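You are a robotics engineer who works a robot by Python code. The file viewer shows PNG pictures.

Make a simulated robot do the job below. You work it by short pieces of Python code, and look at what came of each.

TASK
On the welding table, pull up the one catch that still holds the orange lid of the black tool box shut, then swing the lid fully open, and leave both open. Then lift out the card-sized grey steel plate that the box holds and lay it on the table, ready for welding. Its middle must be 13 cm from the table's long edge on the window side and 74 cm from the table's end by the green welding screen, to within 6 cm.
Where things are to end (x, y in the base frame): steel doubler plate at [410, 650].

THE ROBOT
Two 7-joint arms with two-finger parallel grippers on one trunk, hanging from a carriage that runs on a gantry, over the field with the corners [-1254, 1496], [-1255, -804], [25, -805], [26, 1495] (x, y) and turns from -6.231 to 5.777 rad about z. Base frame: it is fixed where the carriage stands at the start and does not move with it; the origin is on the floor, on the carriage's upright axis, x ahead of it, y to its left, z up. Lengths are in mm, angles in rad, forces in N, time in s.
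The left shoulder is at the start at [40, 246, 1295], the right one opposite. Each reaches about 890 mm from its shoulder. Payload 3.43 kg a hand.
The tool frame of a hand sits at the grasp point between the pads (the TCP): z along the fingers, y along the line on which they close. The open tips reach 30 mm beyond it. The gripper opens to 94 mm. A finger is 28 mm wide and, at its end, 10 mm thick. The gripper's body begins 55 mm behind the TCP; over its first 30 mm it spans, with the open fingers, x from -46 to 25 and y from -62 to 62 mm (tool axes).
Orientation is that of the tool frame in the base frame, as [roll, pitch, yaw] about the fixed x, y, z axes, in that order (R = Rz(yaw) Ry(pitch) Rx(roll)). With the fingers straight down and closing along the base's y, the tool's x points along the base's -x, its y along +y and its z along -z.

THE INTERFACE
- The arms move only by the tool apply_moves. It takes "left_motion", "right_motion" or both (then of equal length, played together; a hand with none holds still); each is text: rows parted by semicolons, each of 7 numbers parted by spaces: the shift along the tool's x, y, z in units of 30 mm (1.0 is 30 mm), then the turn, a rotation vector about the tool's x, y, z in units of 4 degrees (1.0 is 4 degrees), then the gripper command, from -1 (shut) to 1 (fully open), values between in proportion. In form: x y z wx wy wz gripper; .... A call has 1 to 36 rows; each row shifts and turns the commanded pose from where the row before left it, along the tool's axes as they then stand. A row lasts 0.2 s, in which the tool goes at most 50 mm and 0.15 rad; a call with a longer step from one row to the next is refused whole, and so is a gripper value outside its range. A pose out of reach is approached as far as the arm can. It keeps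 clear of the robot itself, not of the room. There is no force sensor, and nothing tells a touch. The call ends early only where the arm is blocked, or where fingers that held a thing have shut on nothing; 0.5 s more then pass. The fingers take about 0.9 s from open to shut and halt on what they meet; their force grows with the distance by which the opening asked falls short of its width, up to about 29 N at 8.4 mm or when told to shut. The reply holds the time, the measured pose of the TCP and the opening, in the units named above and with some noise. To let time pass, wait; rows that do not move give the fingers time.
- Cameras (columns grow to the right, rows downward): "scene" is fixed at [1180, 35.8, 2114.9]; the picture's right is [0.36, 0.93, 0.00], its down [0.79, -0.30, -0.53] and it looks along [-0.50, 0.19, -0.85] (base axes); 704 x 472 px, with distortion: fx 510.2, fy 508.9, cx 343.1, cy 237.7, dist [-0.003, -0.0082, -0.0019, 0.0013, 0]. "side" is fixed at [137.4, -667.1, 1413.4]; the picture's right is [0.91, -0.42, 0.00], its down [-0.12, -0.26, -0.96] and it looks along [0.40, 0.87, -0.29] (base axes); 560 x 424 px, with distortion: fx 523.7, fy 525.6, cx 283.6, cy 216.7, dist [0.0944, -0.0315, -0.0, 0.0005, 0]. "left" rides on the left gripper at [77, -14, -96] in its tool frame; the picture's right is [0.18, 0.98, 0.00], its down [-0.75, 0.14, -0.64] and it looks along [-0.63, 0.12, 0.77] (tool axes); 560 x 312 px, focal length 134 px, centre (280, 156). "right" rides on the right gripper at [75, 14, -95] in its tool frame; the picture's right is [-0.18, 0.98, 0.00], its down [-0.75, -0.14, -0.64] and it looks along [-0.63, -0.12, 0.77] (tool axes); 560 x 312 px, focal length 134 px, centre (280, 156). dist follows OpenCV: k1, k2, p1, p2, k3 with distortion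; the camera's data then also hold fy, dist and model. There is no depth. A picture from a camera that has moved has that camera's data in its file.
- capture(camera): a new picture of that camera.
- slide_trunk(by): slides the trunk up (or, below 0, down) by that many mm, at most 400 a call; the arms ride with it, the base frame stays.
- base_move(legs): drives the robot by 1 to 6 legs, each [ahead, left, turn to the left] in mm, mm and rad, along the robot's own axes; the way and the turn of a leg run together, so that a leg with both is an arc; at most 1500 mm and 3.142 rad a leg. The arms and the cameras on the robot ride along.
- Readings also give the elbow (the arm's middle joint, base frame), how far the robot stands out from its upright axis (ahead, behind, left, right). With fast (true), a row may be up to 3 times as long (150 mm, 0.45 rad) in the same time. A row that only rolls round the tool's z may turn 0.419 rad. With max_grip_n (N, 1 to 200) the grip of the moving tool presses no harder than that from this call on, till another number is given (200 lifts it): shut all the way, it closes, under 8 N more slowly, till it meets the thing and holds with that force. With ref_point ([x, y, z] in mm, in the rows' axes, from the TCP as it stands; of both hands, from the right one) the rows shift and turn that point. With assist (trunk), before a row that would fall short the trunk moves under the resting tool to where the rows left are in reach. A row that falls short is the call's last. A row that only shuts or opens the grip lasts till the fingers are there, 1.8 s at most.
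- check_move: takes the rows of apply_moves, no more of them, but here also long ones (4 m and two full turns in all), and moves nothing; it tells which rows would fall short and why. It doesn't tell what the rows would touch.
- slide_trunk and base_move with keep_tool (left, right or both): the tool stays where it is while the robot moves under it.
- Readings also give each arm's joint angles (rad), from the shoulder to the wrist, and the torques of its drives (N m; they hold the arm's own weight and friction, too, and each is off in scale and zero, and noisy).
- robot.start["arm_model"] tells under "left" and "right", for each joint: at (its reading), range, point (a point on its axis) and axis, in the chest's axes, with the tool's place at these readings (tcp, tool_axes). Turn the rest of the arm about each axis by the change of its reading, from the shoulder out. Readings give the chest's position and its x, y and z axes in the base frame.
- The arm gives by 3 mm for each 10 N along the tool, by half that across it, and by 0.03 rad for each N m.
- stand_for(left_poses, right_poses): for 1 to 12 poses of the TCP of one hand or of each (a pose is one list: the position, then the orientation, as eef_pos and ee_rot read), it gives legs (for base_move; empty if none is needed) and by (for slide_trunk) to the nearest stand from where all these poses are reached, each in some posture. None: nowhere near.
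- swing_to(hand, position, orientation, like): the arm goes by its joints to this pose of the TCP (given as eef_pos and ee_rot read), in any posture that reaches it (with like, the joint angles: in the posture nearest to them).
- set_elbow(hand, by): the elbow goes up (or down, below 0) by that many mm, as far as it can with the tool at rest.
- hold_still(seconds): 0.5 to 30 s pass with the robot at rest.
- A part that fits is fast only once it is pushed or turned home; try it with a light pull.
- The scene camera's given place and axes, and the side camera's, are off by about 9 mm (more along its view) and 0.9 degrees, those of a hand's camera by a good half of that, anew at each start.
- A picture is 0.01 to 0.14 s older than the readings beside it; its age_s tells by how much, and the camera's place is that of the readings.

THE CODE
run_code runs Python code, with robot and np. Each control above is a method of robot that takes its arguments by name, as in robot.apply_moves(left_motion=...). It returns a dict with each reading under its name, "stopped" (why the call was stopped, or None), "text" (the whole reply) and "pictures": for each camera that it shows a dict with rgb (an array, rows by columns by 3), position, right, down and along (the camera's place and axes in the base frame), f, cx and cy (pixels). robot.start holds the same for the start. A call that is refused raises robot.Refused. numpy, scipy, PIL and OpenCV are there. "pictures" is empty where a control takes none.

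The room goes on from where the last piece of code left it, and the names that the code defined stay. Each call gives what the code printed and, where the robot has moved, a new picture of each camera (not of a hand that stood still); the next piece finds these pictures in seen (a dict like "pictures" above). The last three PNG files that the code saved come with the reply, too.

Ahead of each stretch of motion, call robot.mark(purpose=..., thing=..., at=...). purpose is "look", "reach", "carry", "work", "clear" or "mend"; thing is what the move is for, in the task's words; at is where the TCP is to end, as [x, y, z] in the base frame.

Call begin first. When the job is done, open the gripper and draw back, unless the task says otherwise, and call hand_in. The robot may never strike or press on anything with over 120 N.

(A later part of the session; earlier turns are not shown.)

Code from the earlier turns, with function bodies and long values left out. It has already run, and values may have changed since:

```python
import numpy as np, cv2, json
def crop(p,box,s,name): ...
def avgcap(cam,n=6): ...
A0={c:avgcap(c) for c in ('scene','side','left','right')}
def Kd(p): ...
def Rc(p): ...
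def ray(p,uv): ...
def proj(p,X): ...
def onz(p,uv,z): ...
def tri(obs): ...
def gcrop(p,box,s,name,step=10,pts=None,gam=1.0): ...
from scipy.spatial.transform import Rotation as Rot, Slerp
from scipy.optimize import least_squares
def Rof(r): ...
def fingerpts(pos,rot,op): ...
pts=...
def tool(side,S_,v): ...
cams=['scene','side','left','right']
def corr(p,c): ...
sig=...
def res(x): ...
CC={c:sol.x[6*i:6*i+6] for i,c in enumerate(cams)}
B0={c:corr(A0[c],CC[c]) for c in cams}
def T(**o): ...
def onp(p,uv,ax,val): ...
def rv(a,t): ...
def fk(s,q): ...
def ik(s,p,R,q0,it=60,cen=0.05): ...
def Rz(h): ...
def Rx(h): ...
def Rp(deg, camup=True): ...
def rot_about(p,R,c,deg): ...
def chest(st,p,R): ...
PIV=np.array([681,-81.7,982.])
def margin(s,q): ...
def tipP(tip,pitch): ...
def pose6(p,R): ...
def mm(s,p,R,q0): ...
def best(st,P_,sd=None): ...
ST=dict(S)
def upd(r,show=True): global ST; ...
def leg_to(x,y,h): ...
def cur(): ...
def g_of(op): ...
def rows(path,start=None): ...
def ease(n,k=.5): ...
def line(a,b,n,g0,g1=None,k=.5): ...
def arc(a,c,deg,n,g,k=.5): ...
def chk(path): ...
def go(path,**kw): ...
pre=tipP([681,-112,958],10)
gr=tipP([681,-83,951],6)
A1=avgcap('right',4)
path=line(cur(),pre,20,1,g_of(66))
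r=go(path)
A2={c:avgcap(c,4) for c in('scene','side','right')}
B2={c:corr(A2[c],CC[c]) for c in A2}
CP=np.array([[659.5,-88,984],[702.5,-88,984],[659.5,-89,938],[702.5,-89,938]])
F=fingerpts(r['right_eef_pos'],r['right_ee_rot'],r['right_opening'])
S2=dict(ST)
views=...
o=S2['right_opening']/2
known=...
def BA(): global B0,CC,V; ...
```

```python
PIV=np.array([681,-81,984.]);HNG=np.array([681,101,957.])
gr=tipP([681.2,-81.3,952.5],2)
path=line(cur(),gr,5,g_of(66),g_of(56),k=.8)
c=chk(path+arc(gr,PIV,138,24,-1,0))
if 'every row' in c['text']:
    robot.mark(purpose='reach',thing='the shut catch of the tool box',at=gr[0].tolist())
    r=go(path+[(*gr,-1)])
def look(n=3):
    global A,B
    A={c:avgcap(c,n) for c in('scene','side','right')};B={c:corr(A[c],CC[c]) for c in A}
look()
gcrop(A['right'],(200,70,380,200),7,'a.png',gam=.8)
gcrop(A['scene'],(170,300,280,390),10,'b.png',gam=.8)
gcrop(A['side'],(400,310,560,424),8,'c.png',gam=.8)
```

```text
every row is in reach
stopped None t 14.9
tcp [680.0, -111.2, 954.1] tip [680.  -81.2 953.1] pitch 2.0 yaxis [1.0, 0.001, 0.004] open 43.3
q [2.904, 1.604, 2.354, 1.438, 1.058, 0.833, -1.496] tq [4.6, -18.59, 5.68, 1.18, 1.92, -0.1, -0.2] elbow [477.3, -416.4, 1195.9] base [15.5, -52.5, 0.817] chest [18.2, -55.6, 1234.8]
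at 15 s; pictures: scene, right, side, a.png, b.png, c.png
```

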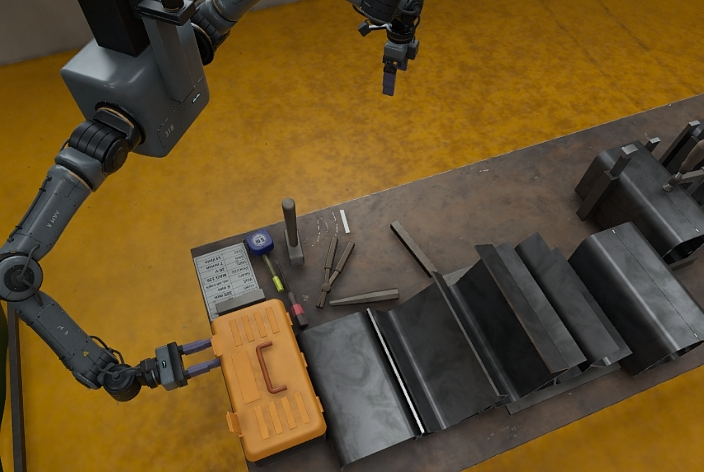

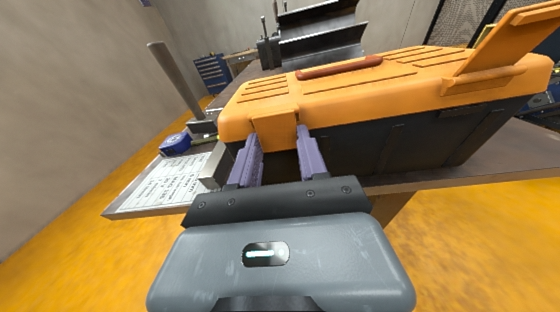

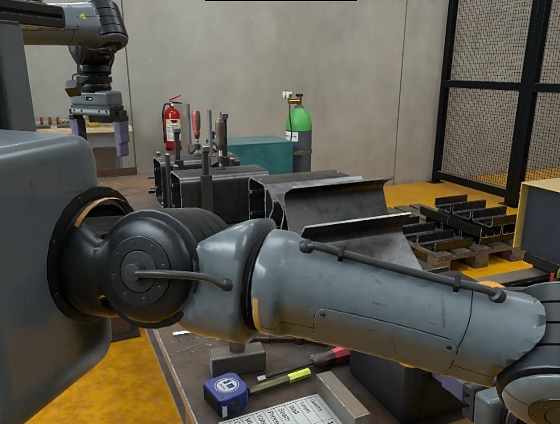

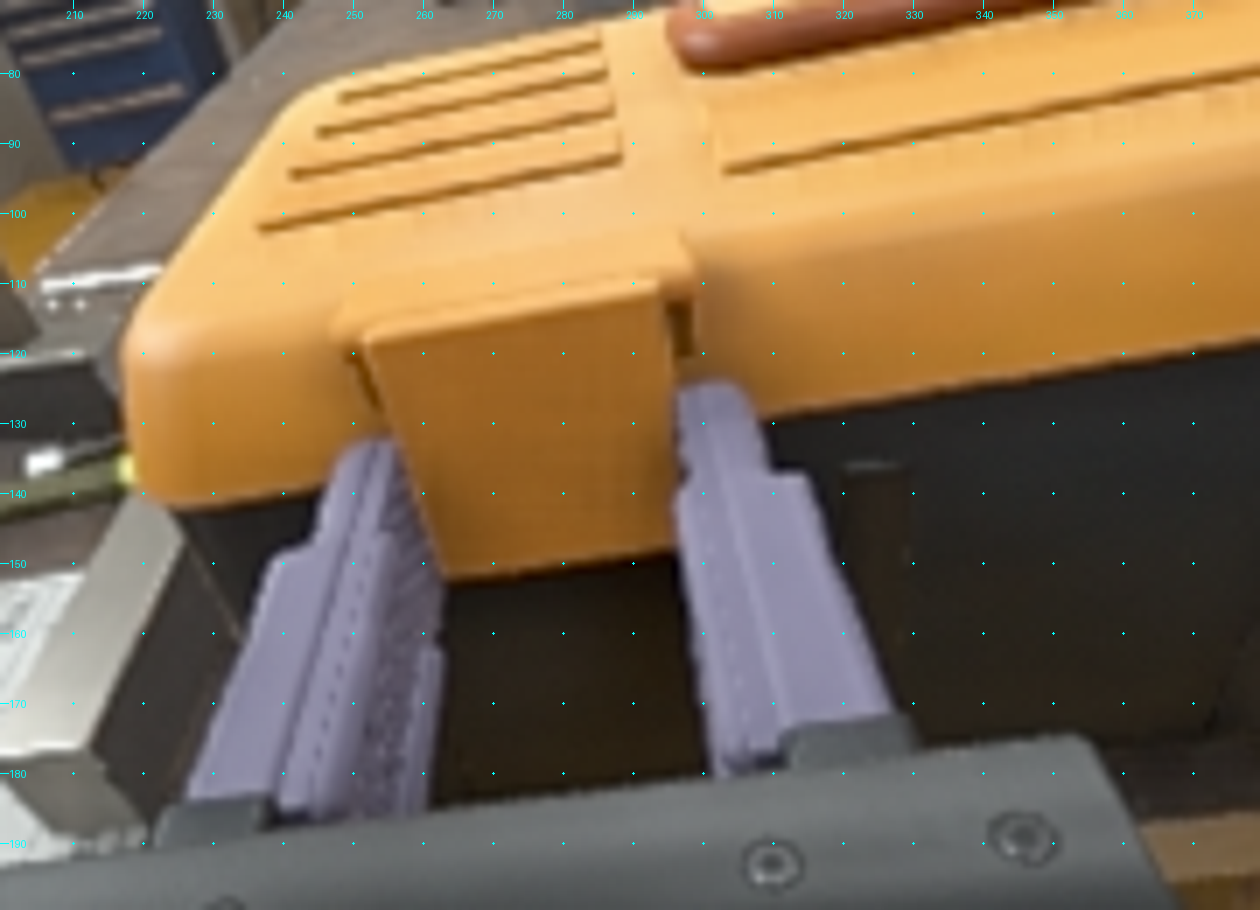

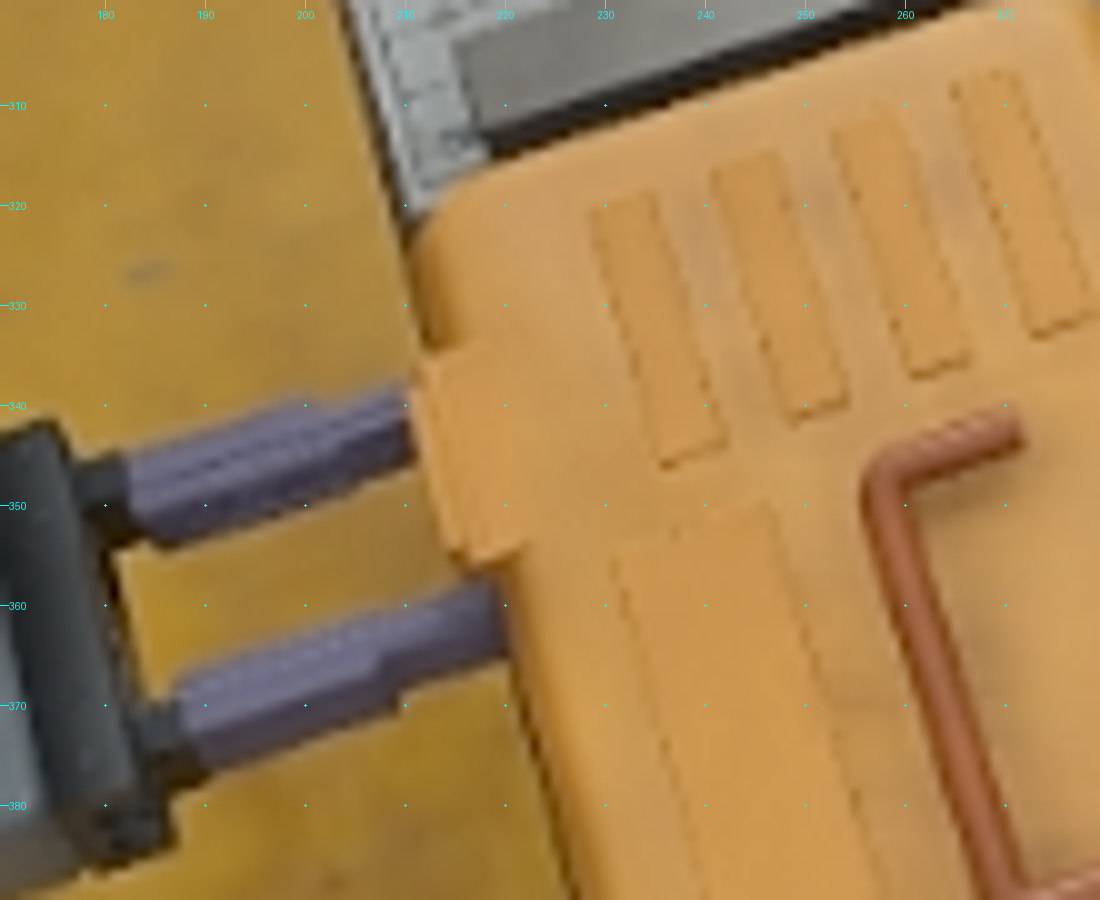

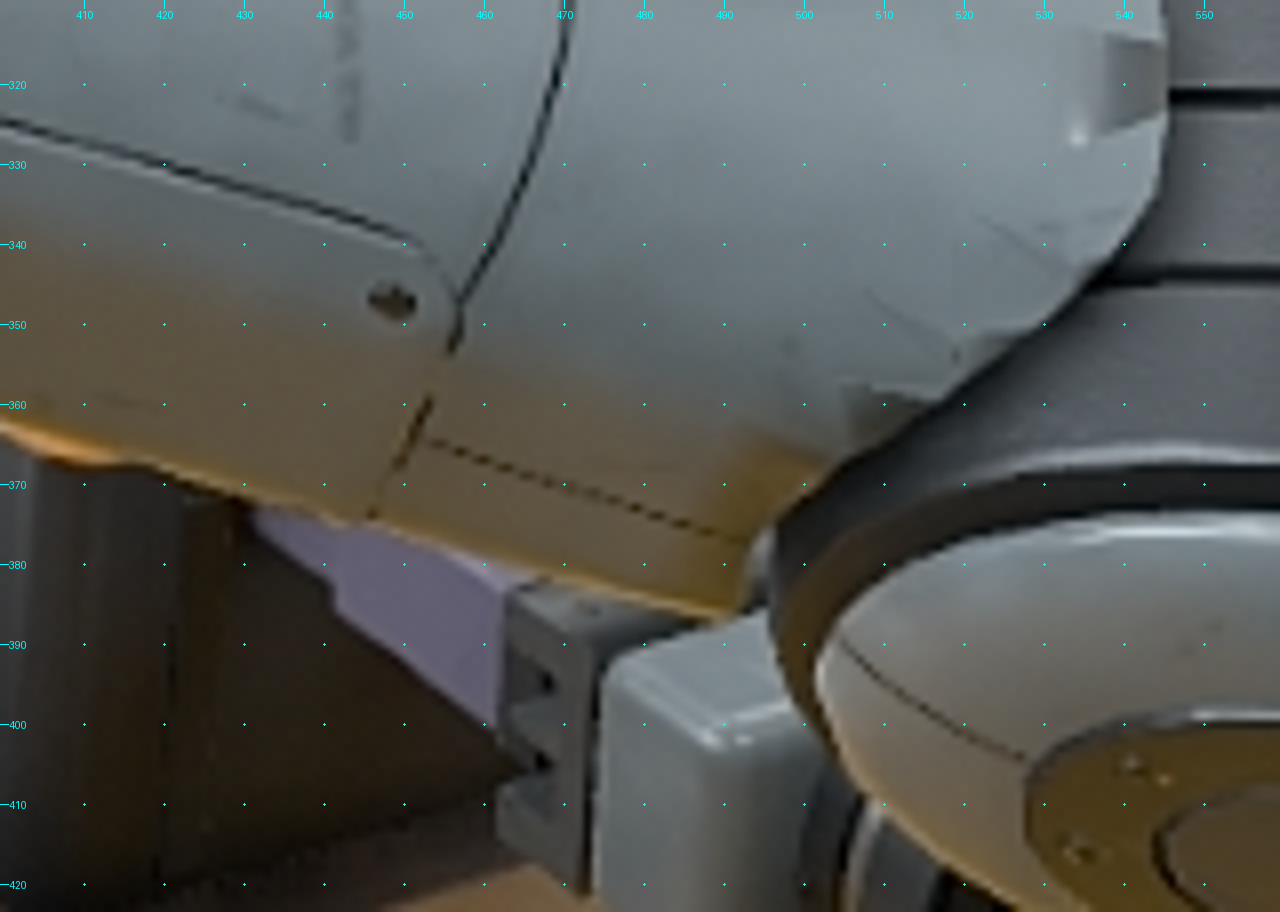

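```python
G0=cur();AG=A
end=rot_about(*G0,PIV,136)
robot.mark(purpose='work',thing='the shut catch of the tool box',at=end[0].tolist())
r=go(arc(G0,PIV,55,11,-1,.6))
look()
gcrop(A['right'],(200,70,380,200),7,'a.png',gam=.8)
gcrop(A['scene'],(170,280,340,472),6,'b.png',gam=.8)
gcrop(A['side'],(340,270,560,424),6,'c.png',gam=.7)
```

```text
stopped None t 17.4
tcp [682.1, -124.0, 992.4] tip [ 682.3 -107.6  967.3] pitch 56.9 yaxis [1.0, -0.001, 0.006] open 43.3
q [2.59, 0.646, 2.328, 1.841, 0.684, 0.475, -1.424] tq [9.81, -11.78, 0.75, -3.12, 0.92, -0.48, -0.13] elbow [493.8, -234.3, 1443.6] base [15.5, -52.5, 0.817] chest [18.1, -56.0, 1236.5]
at 17 s; pictures: scene, right, side, a.png, b.png, c.png
```

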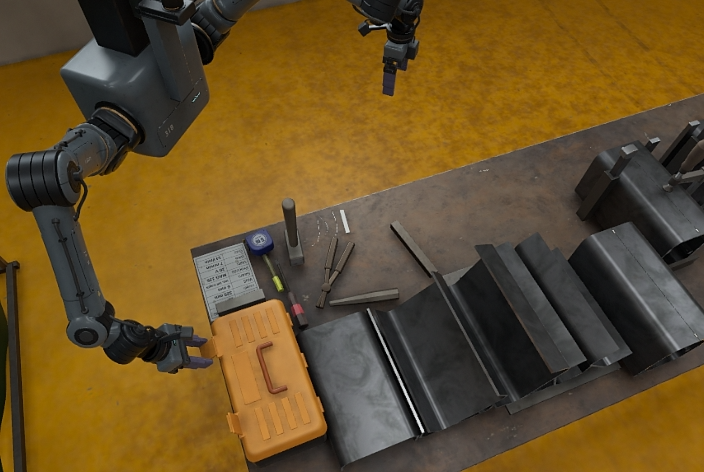

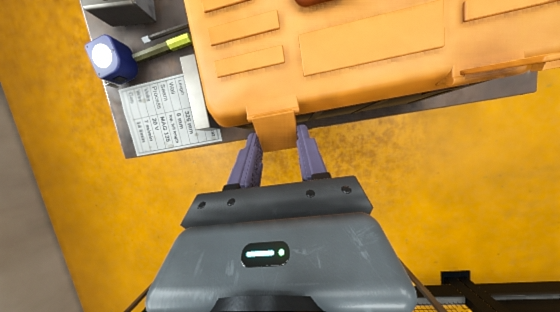

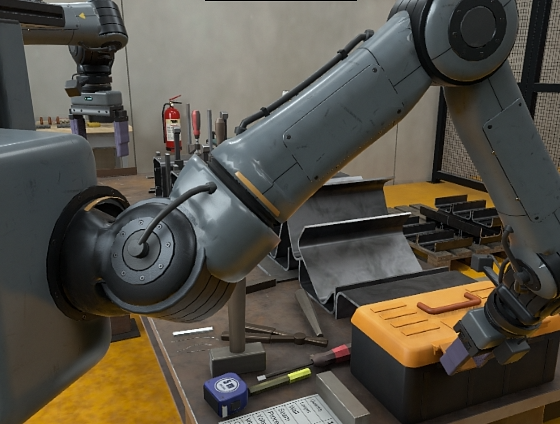

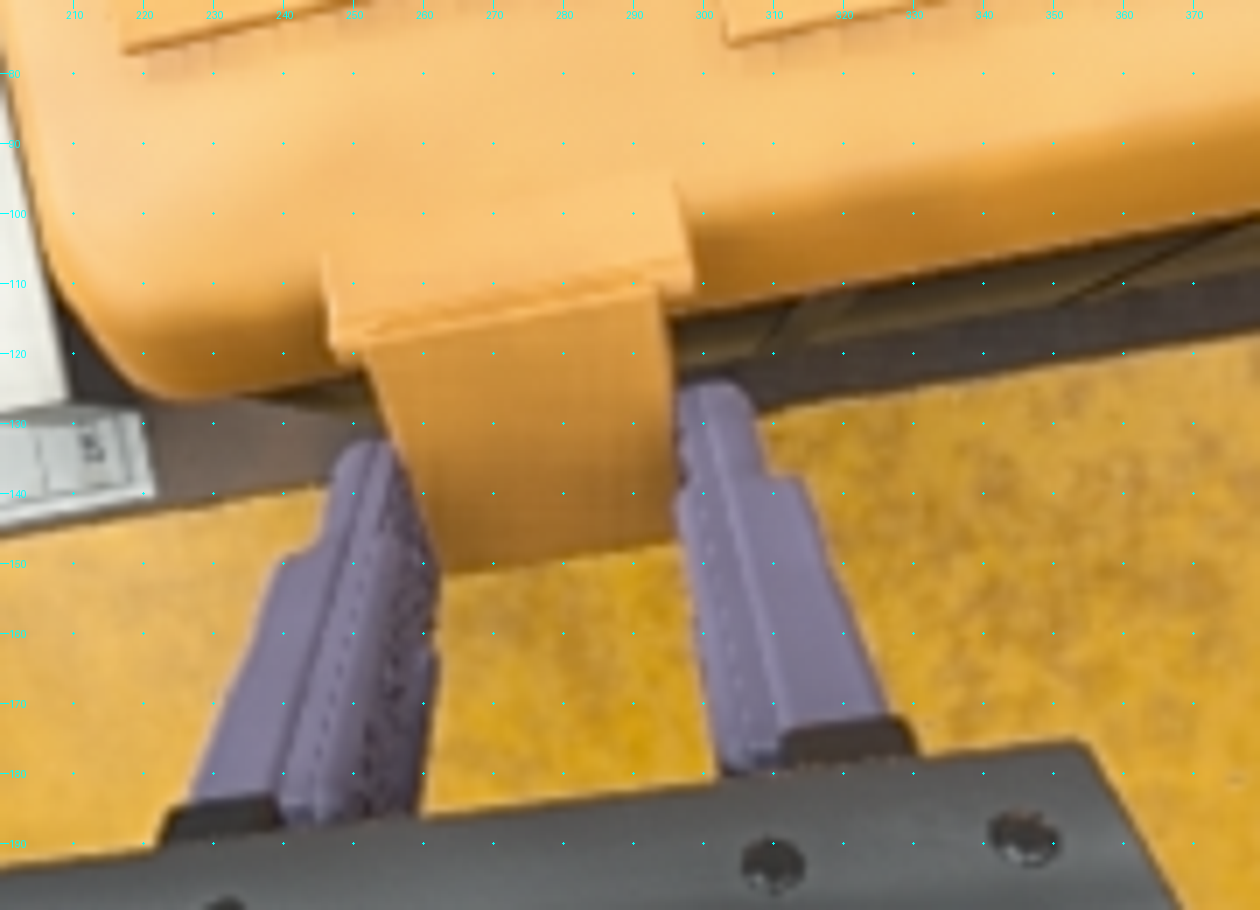

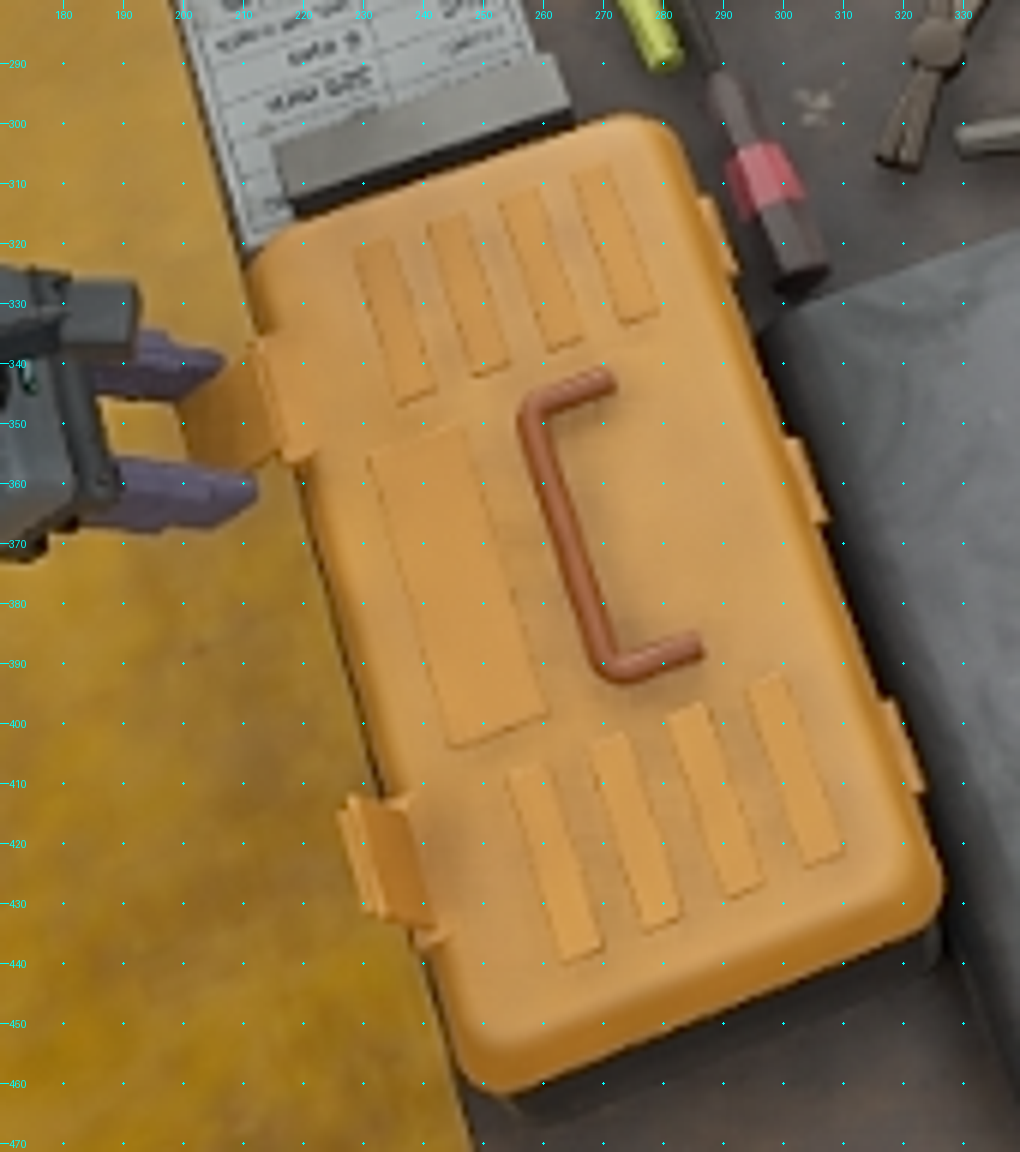

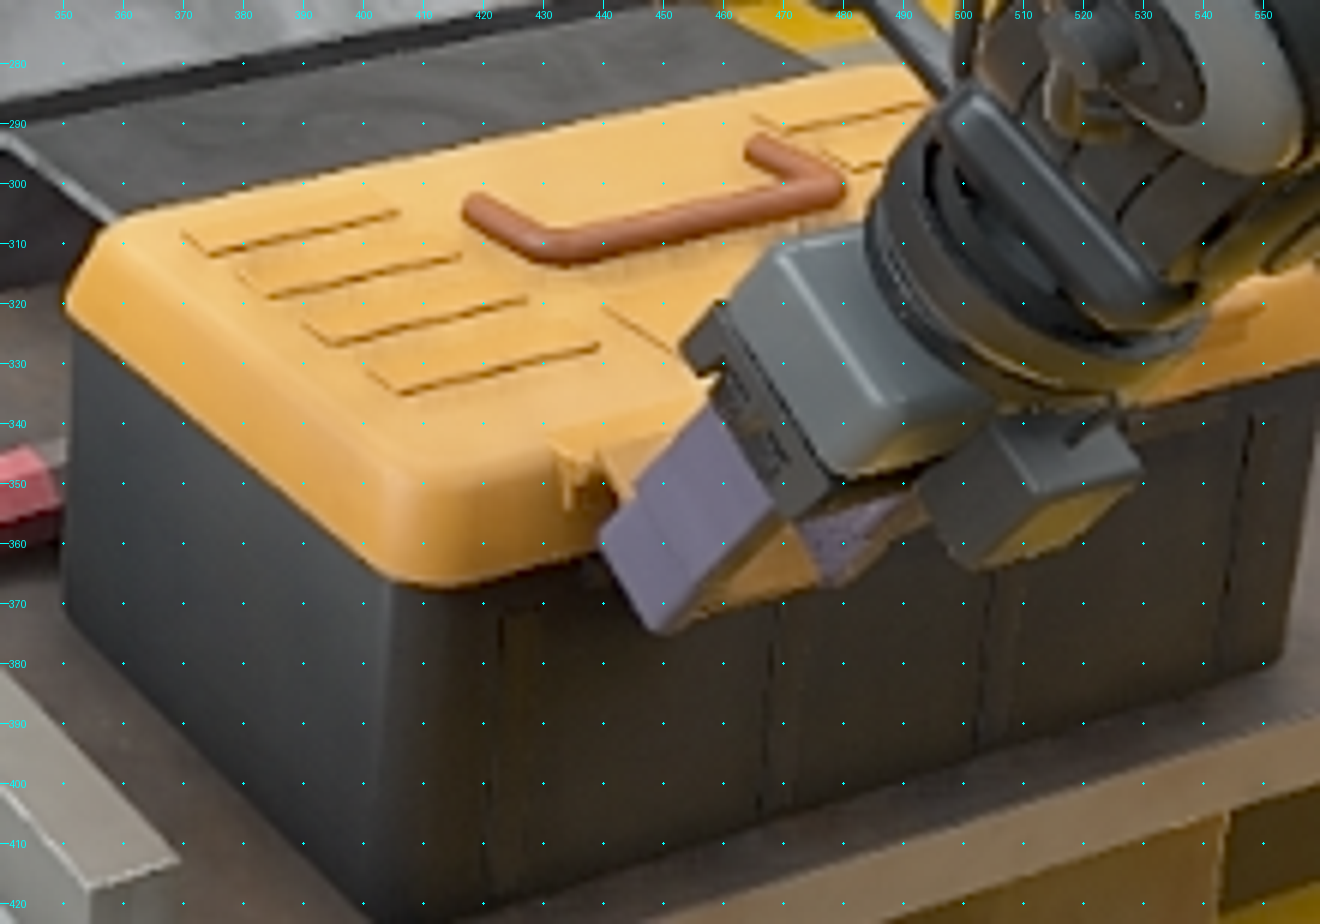

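```python
G1=cur()
path=arc(G1,PIV,80,14,-1,.6)
c=chk(path)
if 'every row' in c['text']: r=go(path)
look()
gcrop(A['right'],(200,70,380,200),7,'a.png',gam=.8)
gcrop(A['scene'],(170,280,340,472),6,'b.png',gam=.8)
gcrop(A['side'],(340,250,560,424),6,'c.png',gam=.7)
```

```text
every row is in reach
stopped None t 20.5
tcp [682.4, -77.5, 1029.1] tip [ 682.3  -99.6 1008.8] pitch 137.3 yaxis [1.0, -0.004, -0.0] open 43.3
q [1.955, -0.325, 2.234, 1.597, 0.384, 1.037, -0.873] tq [20.85, -0.06, -7.81, -2.03, -0.7, 0.05, -0.43] elbow [376.0, 91.5, 1342.8] base [15.5, -52.6, 0.817] chest [18.3, -56.2, 1236.7]
at 21 s; pictures: scene, right, side, a.png, b.png, c.png
```

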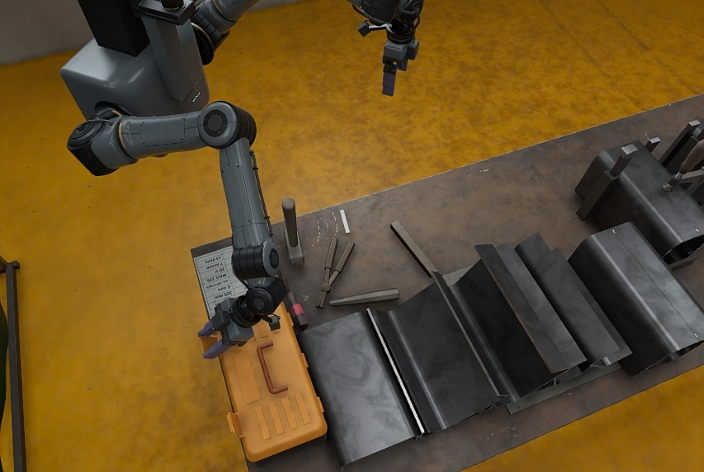

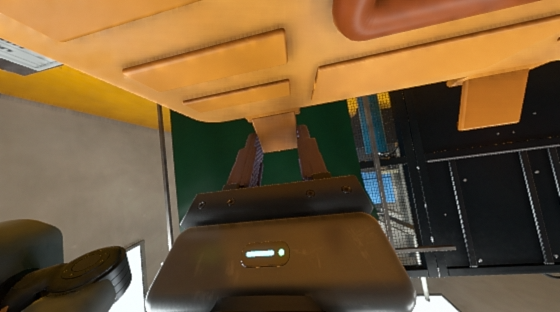

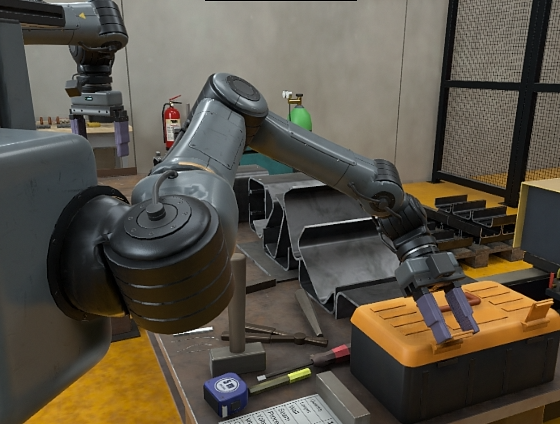

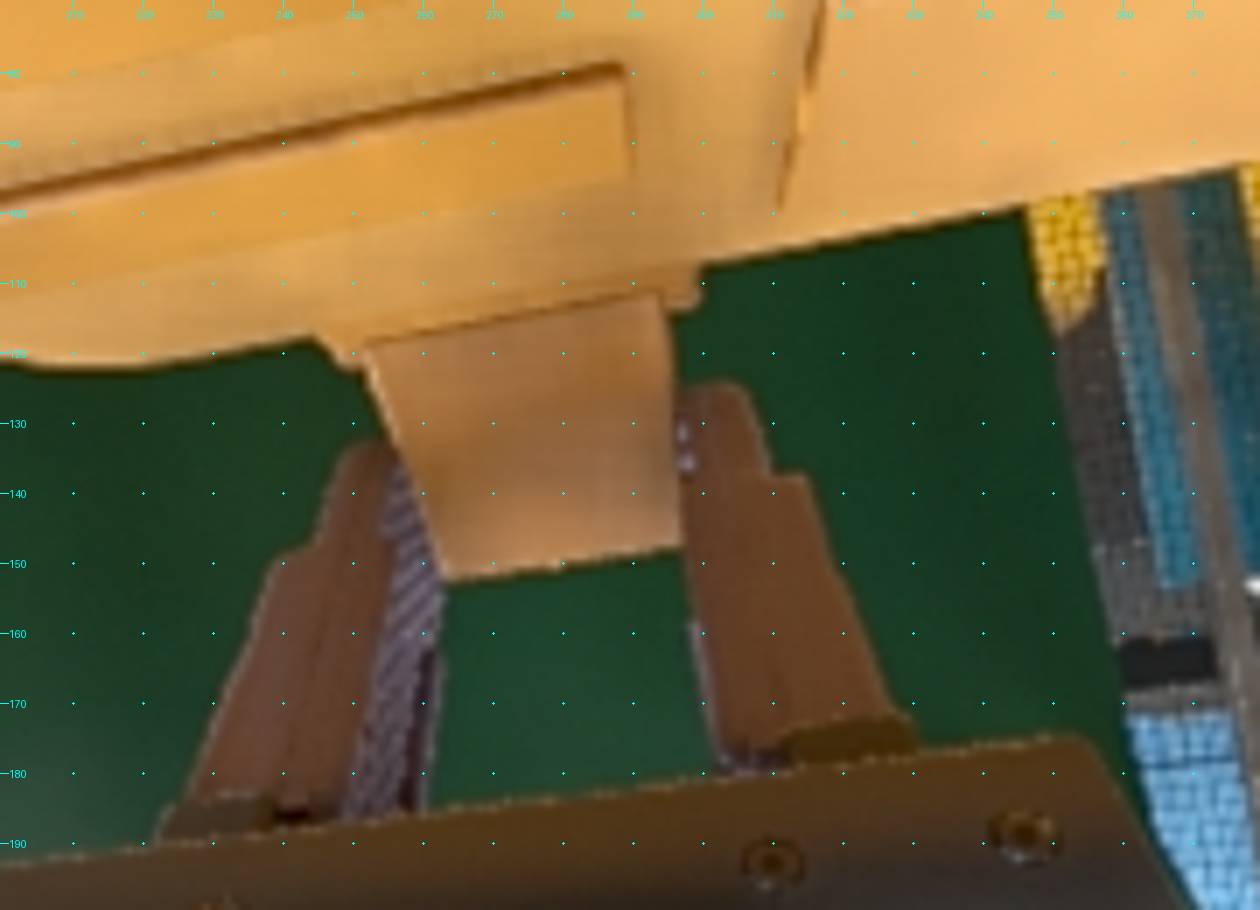

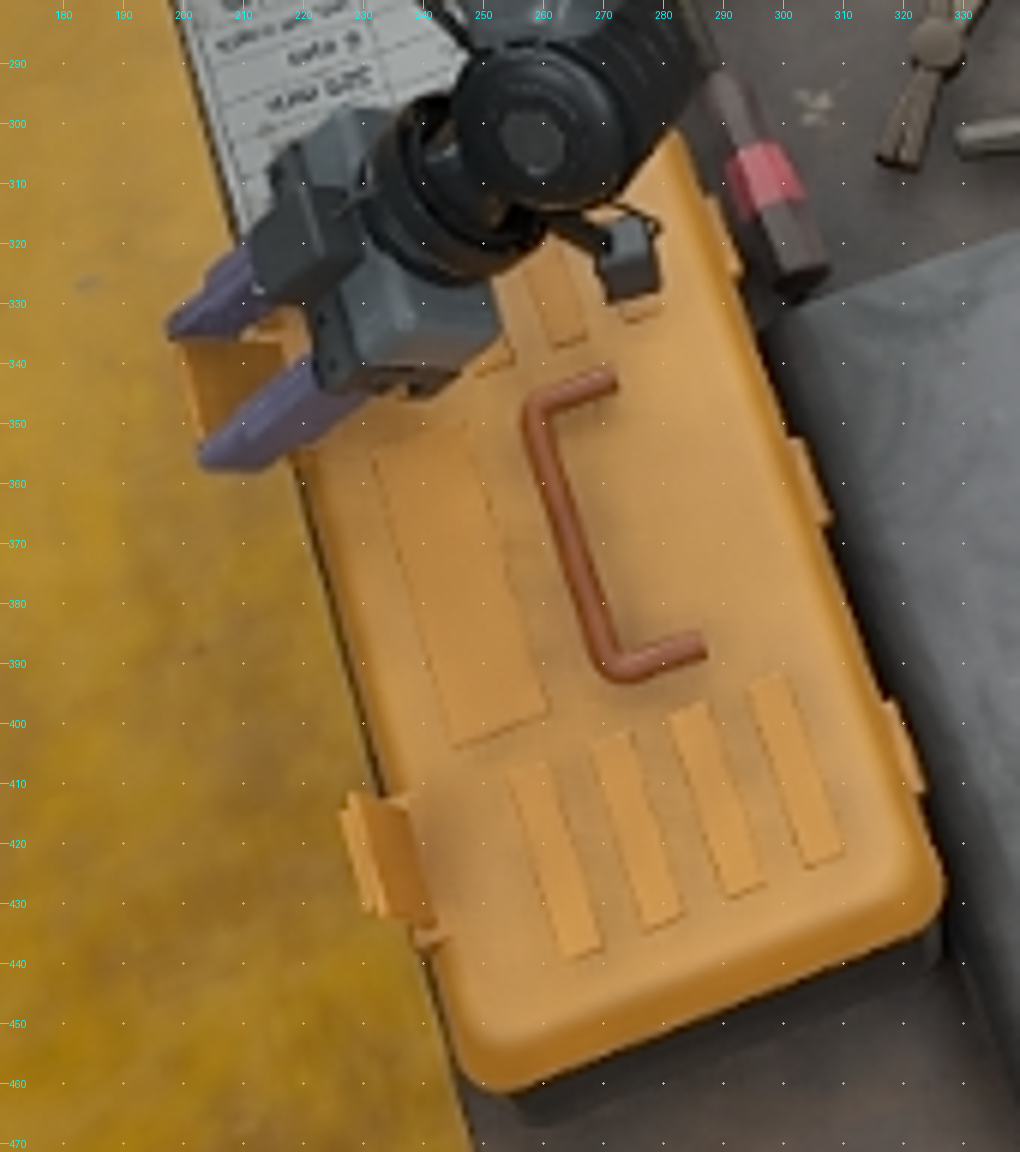

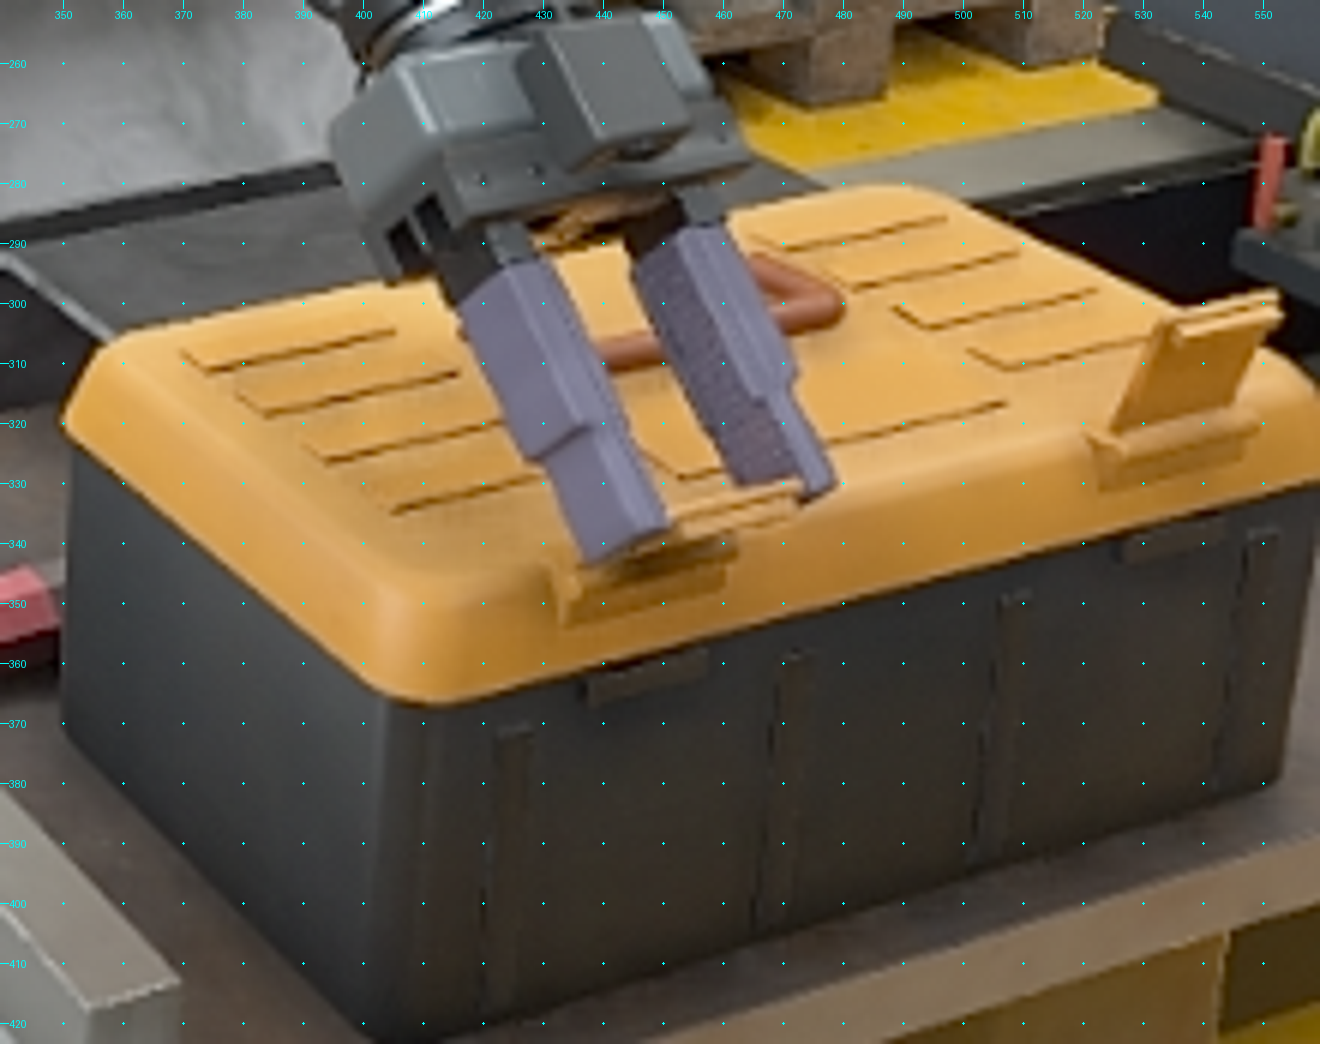

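```python
PIV=np.array([682,-80.5,984.]);HNG=np.array([682,101.5,957.])
for p0_ in(0,5):
    g2=tipP([682.2,-85,1010],p0_);g3=rot_about(*g2,PIV,22)
    a=cur();c0=np.array([682.3,-97,1008.]);
    def tipline(tip0,pit0,tip1,pit1,n,g,k=.4): return [(*tipP(np.array(tip0)+(np.array(tip1)-tip0)*t,pit0+(pit1-pit0)*t),g) for t in ease(n,k)]
    tip0=a[0]+30*a[1][:,2]
    chk(tipline(tip0,137.3,[682.2,-85,1010],p0_,10,.3,0)+arc(g2,PIV,22,2,-1,0)+arc(g3,HNG,120,24,-1,0))
g2=tipP([682.2,-85,1010],0);g3=rot_about(*g2,PIV,22)
for st in [(18,y,h,1236) for y in(50,120,200,280) for h in(.817,1.0)]:
    print(st,[(a,round(best(st,rot_about(*g3,HNG,a))[0],2)) for a in(10,20,30,45,60,80,100,110,120,135)],best(st,rot_about(*g3,HNG,110))[2])
    print('     pick',[round(best(st,(np.array([x,10,890.]),Rp(90)))[0],2) for x in(680,776,850)],[round(best(st,(np.array([x,10,890.]),Rof([np.pi,0,np.pi])))[0],2) for x in(680,776,850)])
```

```text
right hand would fall short: row 30, 31, 32, 33, 34, 35, 36 (row 30: joint 3 at its end (1 is at the shoulder); short by 21.0 mm and 0.087 rad; no clear posture reaches the last pose from here; with assist the robot looks for a place from which the rows are in reach)
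right hand would fall short: row 29, 30, 31, 32, 33, 34, 35, 36 (row 29: joint 3 at its end (1 is at the shoulder); short by 11.0 mm and 0.035 rad; no clear posture reaches the last pose from here; with assist the robot looks for a place from which the rows are in reach)
(18, 50, 0.817, 1236) [(10, np.float64(0.2)), (20, np.float64(0.26)), (30, np.float64(0.31)), (45, np.float64(0.38)), (60, np.float64(0.39)), (80, np.float64(0.24)), (100, np.float64(0.12)), (110, np.float64(-0.0)), (120, np.float64(0.13)), (135, -1)] [ 403.   166.4 1372.6]
     pick [np.float64(0.4), np.float64(0.42), np.float64(0.28)] [np.float64(0.4), np.float64(0.42), np.float64(0.28)]
(18, 50, 1.0, 1236) [(10, np.float64(0.02)), (20, np.float64(0.13)), (30, np.float64(0.22)), (45, np.float64(0.33)), (60, np.float64(0.43)), (80, np.float64(0.34)), (100, np.float64(0.27)), (110, np.float64(0.25)), (120, np.float64(0.2)), (135, np.float64(0.07))] [ 414.2  207.2 1384.2]
     pick [np.float64(0.49), np.float64(0.47), np.float64(0.39)] [np.float64(0.46), np.float64(0.47), np.float64(0.39)]
(18, 120, 0.817, 1236) [(10, np.float64(0.08)), (20, np.float64(0.17)), (30, np.float64(0.25)), (45, np.float64(0.35)), (60, np.float64(0.44)), (80, np.float64(0.27)), (100, np.float64(0.16)), (110, np.float64(0.22)), (120, np.float64(0.16)), (135, np.float64(0.14))] [ 409.5  231.7 1372.6]
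     pick [np.float64(0.47), np.float64(0.44), np.float64(0.33)] [np.float64(0.44), np.float64(0.44), np.float64(0.32)]
(18, 120, 1.0, 1236) [(10, np.float64(-0.15)), (20, np.float64(0.01)), (30, np.float64(0.14)), (45, np.float64(0.29)), (60, np.float64(0.42)), (80, np.float64(0.37)), (100, np.float64(0.25)), (110, np.float64(0.21)), (120, np.float64(0.27)), (135, np.float64(0.27))] [ 363.5  281.8 1420.2]
     pick [np.float64(0.53), np.float64(0.5), np.float64(0.41)] [np.float64(0.34), np.float64(0.47), np.float64(0.41)]
(18, 200, 0.817, 1236) [(10, np.float64(-0.15)), (20, np.float64(0.04)), (30, np.float64(0.16)), (45, np.float64(0.3)), (60, np.float64(0.42)), (80, np.float64(0.34)), (100, np.float64(0.17)), (110, np.float64(0.12)), (120, np.float64(0.11)), (135, np.float64(0.24))] [ 357.7  312.2 1422.7]
     pick [np.float64(0.5), np.float64(0.46), np.float64(0.32)] [np.float64(0.32), np.float64(0.45), np.float64(0.32)]
(18, 200, 1.0, 1236) [(10, np.float64(-0.49)), (20, np.float64(-0.19)), (30, np.float64(0.01)), (45, np.float64(0.22)), (60, np.float64(0.39)), (80, np.float64(0.4)), (100, np.float64(0.29)), (110, np.float64(0.23)), (120, np.float64(0.19)), (135, np.float64(0.23))] [ 363.5  346.2 1440.6]
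     pick [np.float64(0.57), np.float64(0.53), np.float64(0.41)] [np.float64(0.23), np.float64(0.39), np.float64(0.41)]
(18, 280, 0.817, 1236) [(10, -1), (20, np.float64(-0.26)), (30, np.float64(0.02)), (45, np.float64(0.24)), (60, np.float64(0.4)), (80, np.float64(0.4)), (100, np.float64(0.23)), (110, np.float64(0.16)), (120, np.float64(0.11)), (135, np.float64(0.09))] [ 363.4  375.2 1439.9]
     pick [np.float64(0.54), np.float64(0.47), np.float64(0.16)] [np.float64(0.22), np.float64(0.39), np.float64(0.15)]
(18, 280, 1.0, 1236) [(10, -1), (20, -1), (30, np.float64(-0.22)), (45, np.float64(0.12)), (60, np.float64(0.35)), (80, np.float64(0.48)), (100, np.float64(0.37)), (110, np.float64(0.29)), (120, np.float64(0.24)), (135, np.float64(0.2))] [ 376.2  405.3 1456.4]
     pick [np.float64(0.64), np.float64(0.56), np.float64(0.36)] [np.float64(-0.6), np.float64(0.33), np.float64(0.45)]
at 21 s; pictures: scene, side
```

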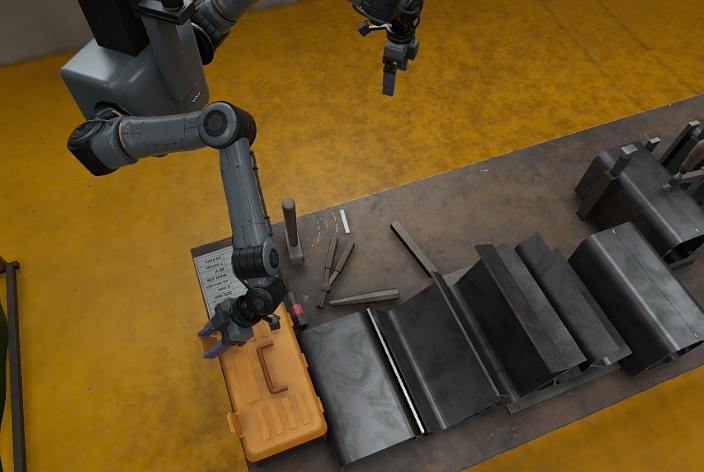

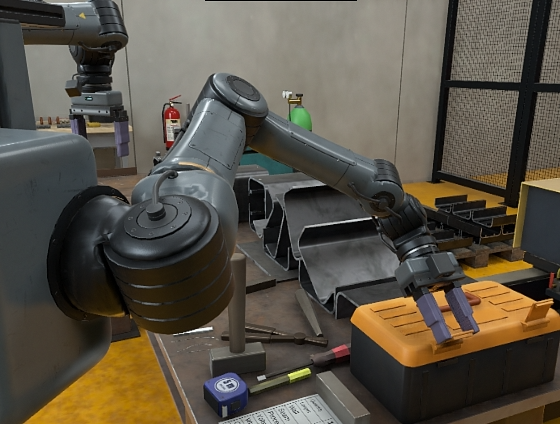

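```python
robot.mark(purpose='reach',thing='the orange lid, by its raised catch',at=g2[0].tolist())
a=cur();tip0=a[0]+30*a[1][:,2];go_=g_of(62)
r=go([(*a,go_)]+tipline(tip0,137.3,[682.2,-91,1009.5],60,12,go_,.5))
look()
gcrop(A['right'],(200,70,380,200),7,'a.png',gam=.8)
gcrop(A['scene'],(170,280,340,472),6,'b.png',gam=.8)
gcrop(A['side'],(340,250,560,424),6,'c.png',gam=.7)
```

```text
stopped None t 24.0
tcp [682.2, -106.7, 1032.0] tip [ 682.   -91.6 1006.1] pitch 59.7 yaxis [1.0, 0.014, -0.001] open 62.5
q [2.484, 0.428, 2.227, 1.829, 0.942, 0.463, -1.232] tq [11.31, -10.12, -2.79, -3.82, 1.04, -0.12, -0.21] elbow [478.7, -164.8, 1458.0] base [15.5, -52.6, 0.817] chest [18.2, -56.0, 1236.3]
at 24 s; pictures: scene, right, side, a.png, b.png, c.png
```

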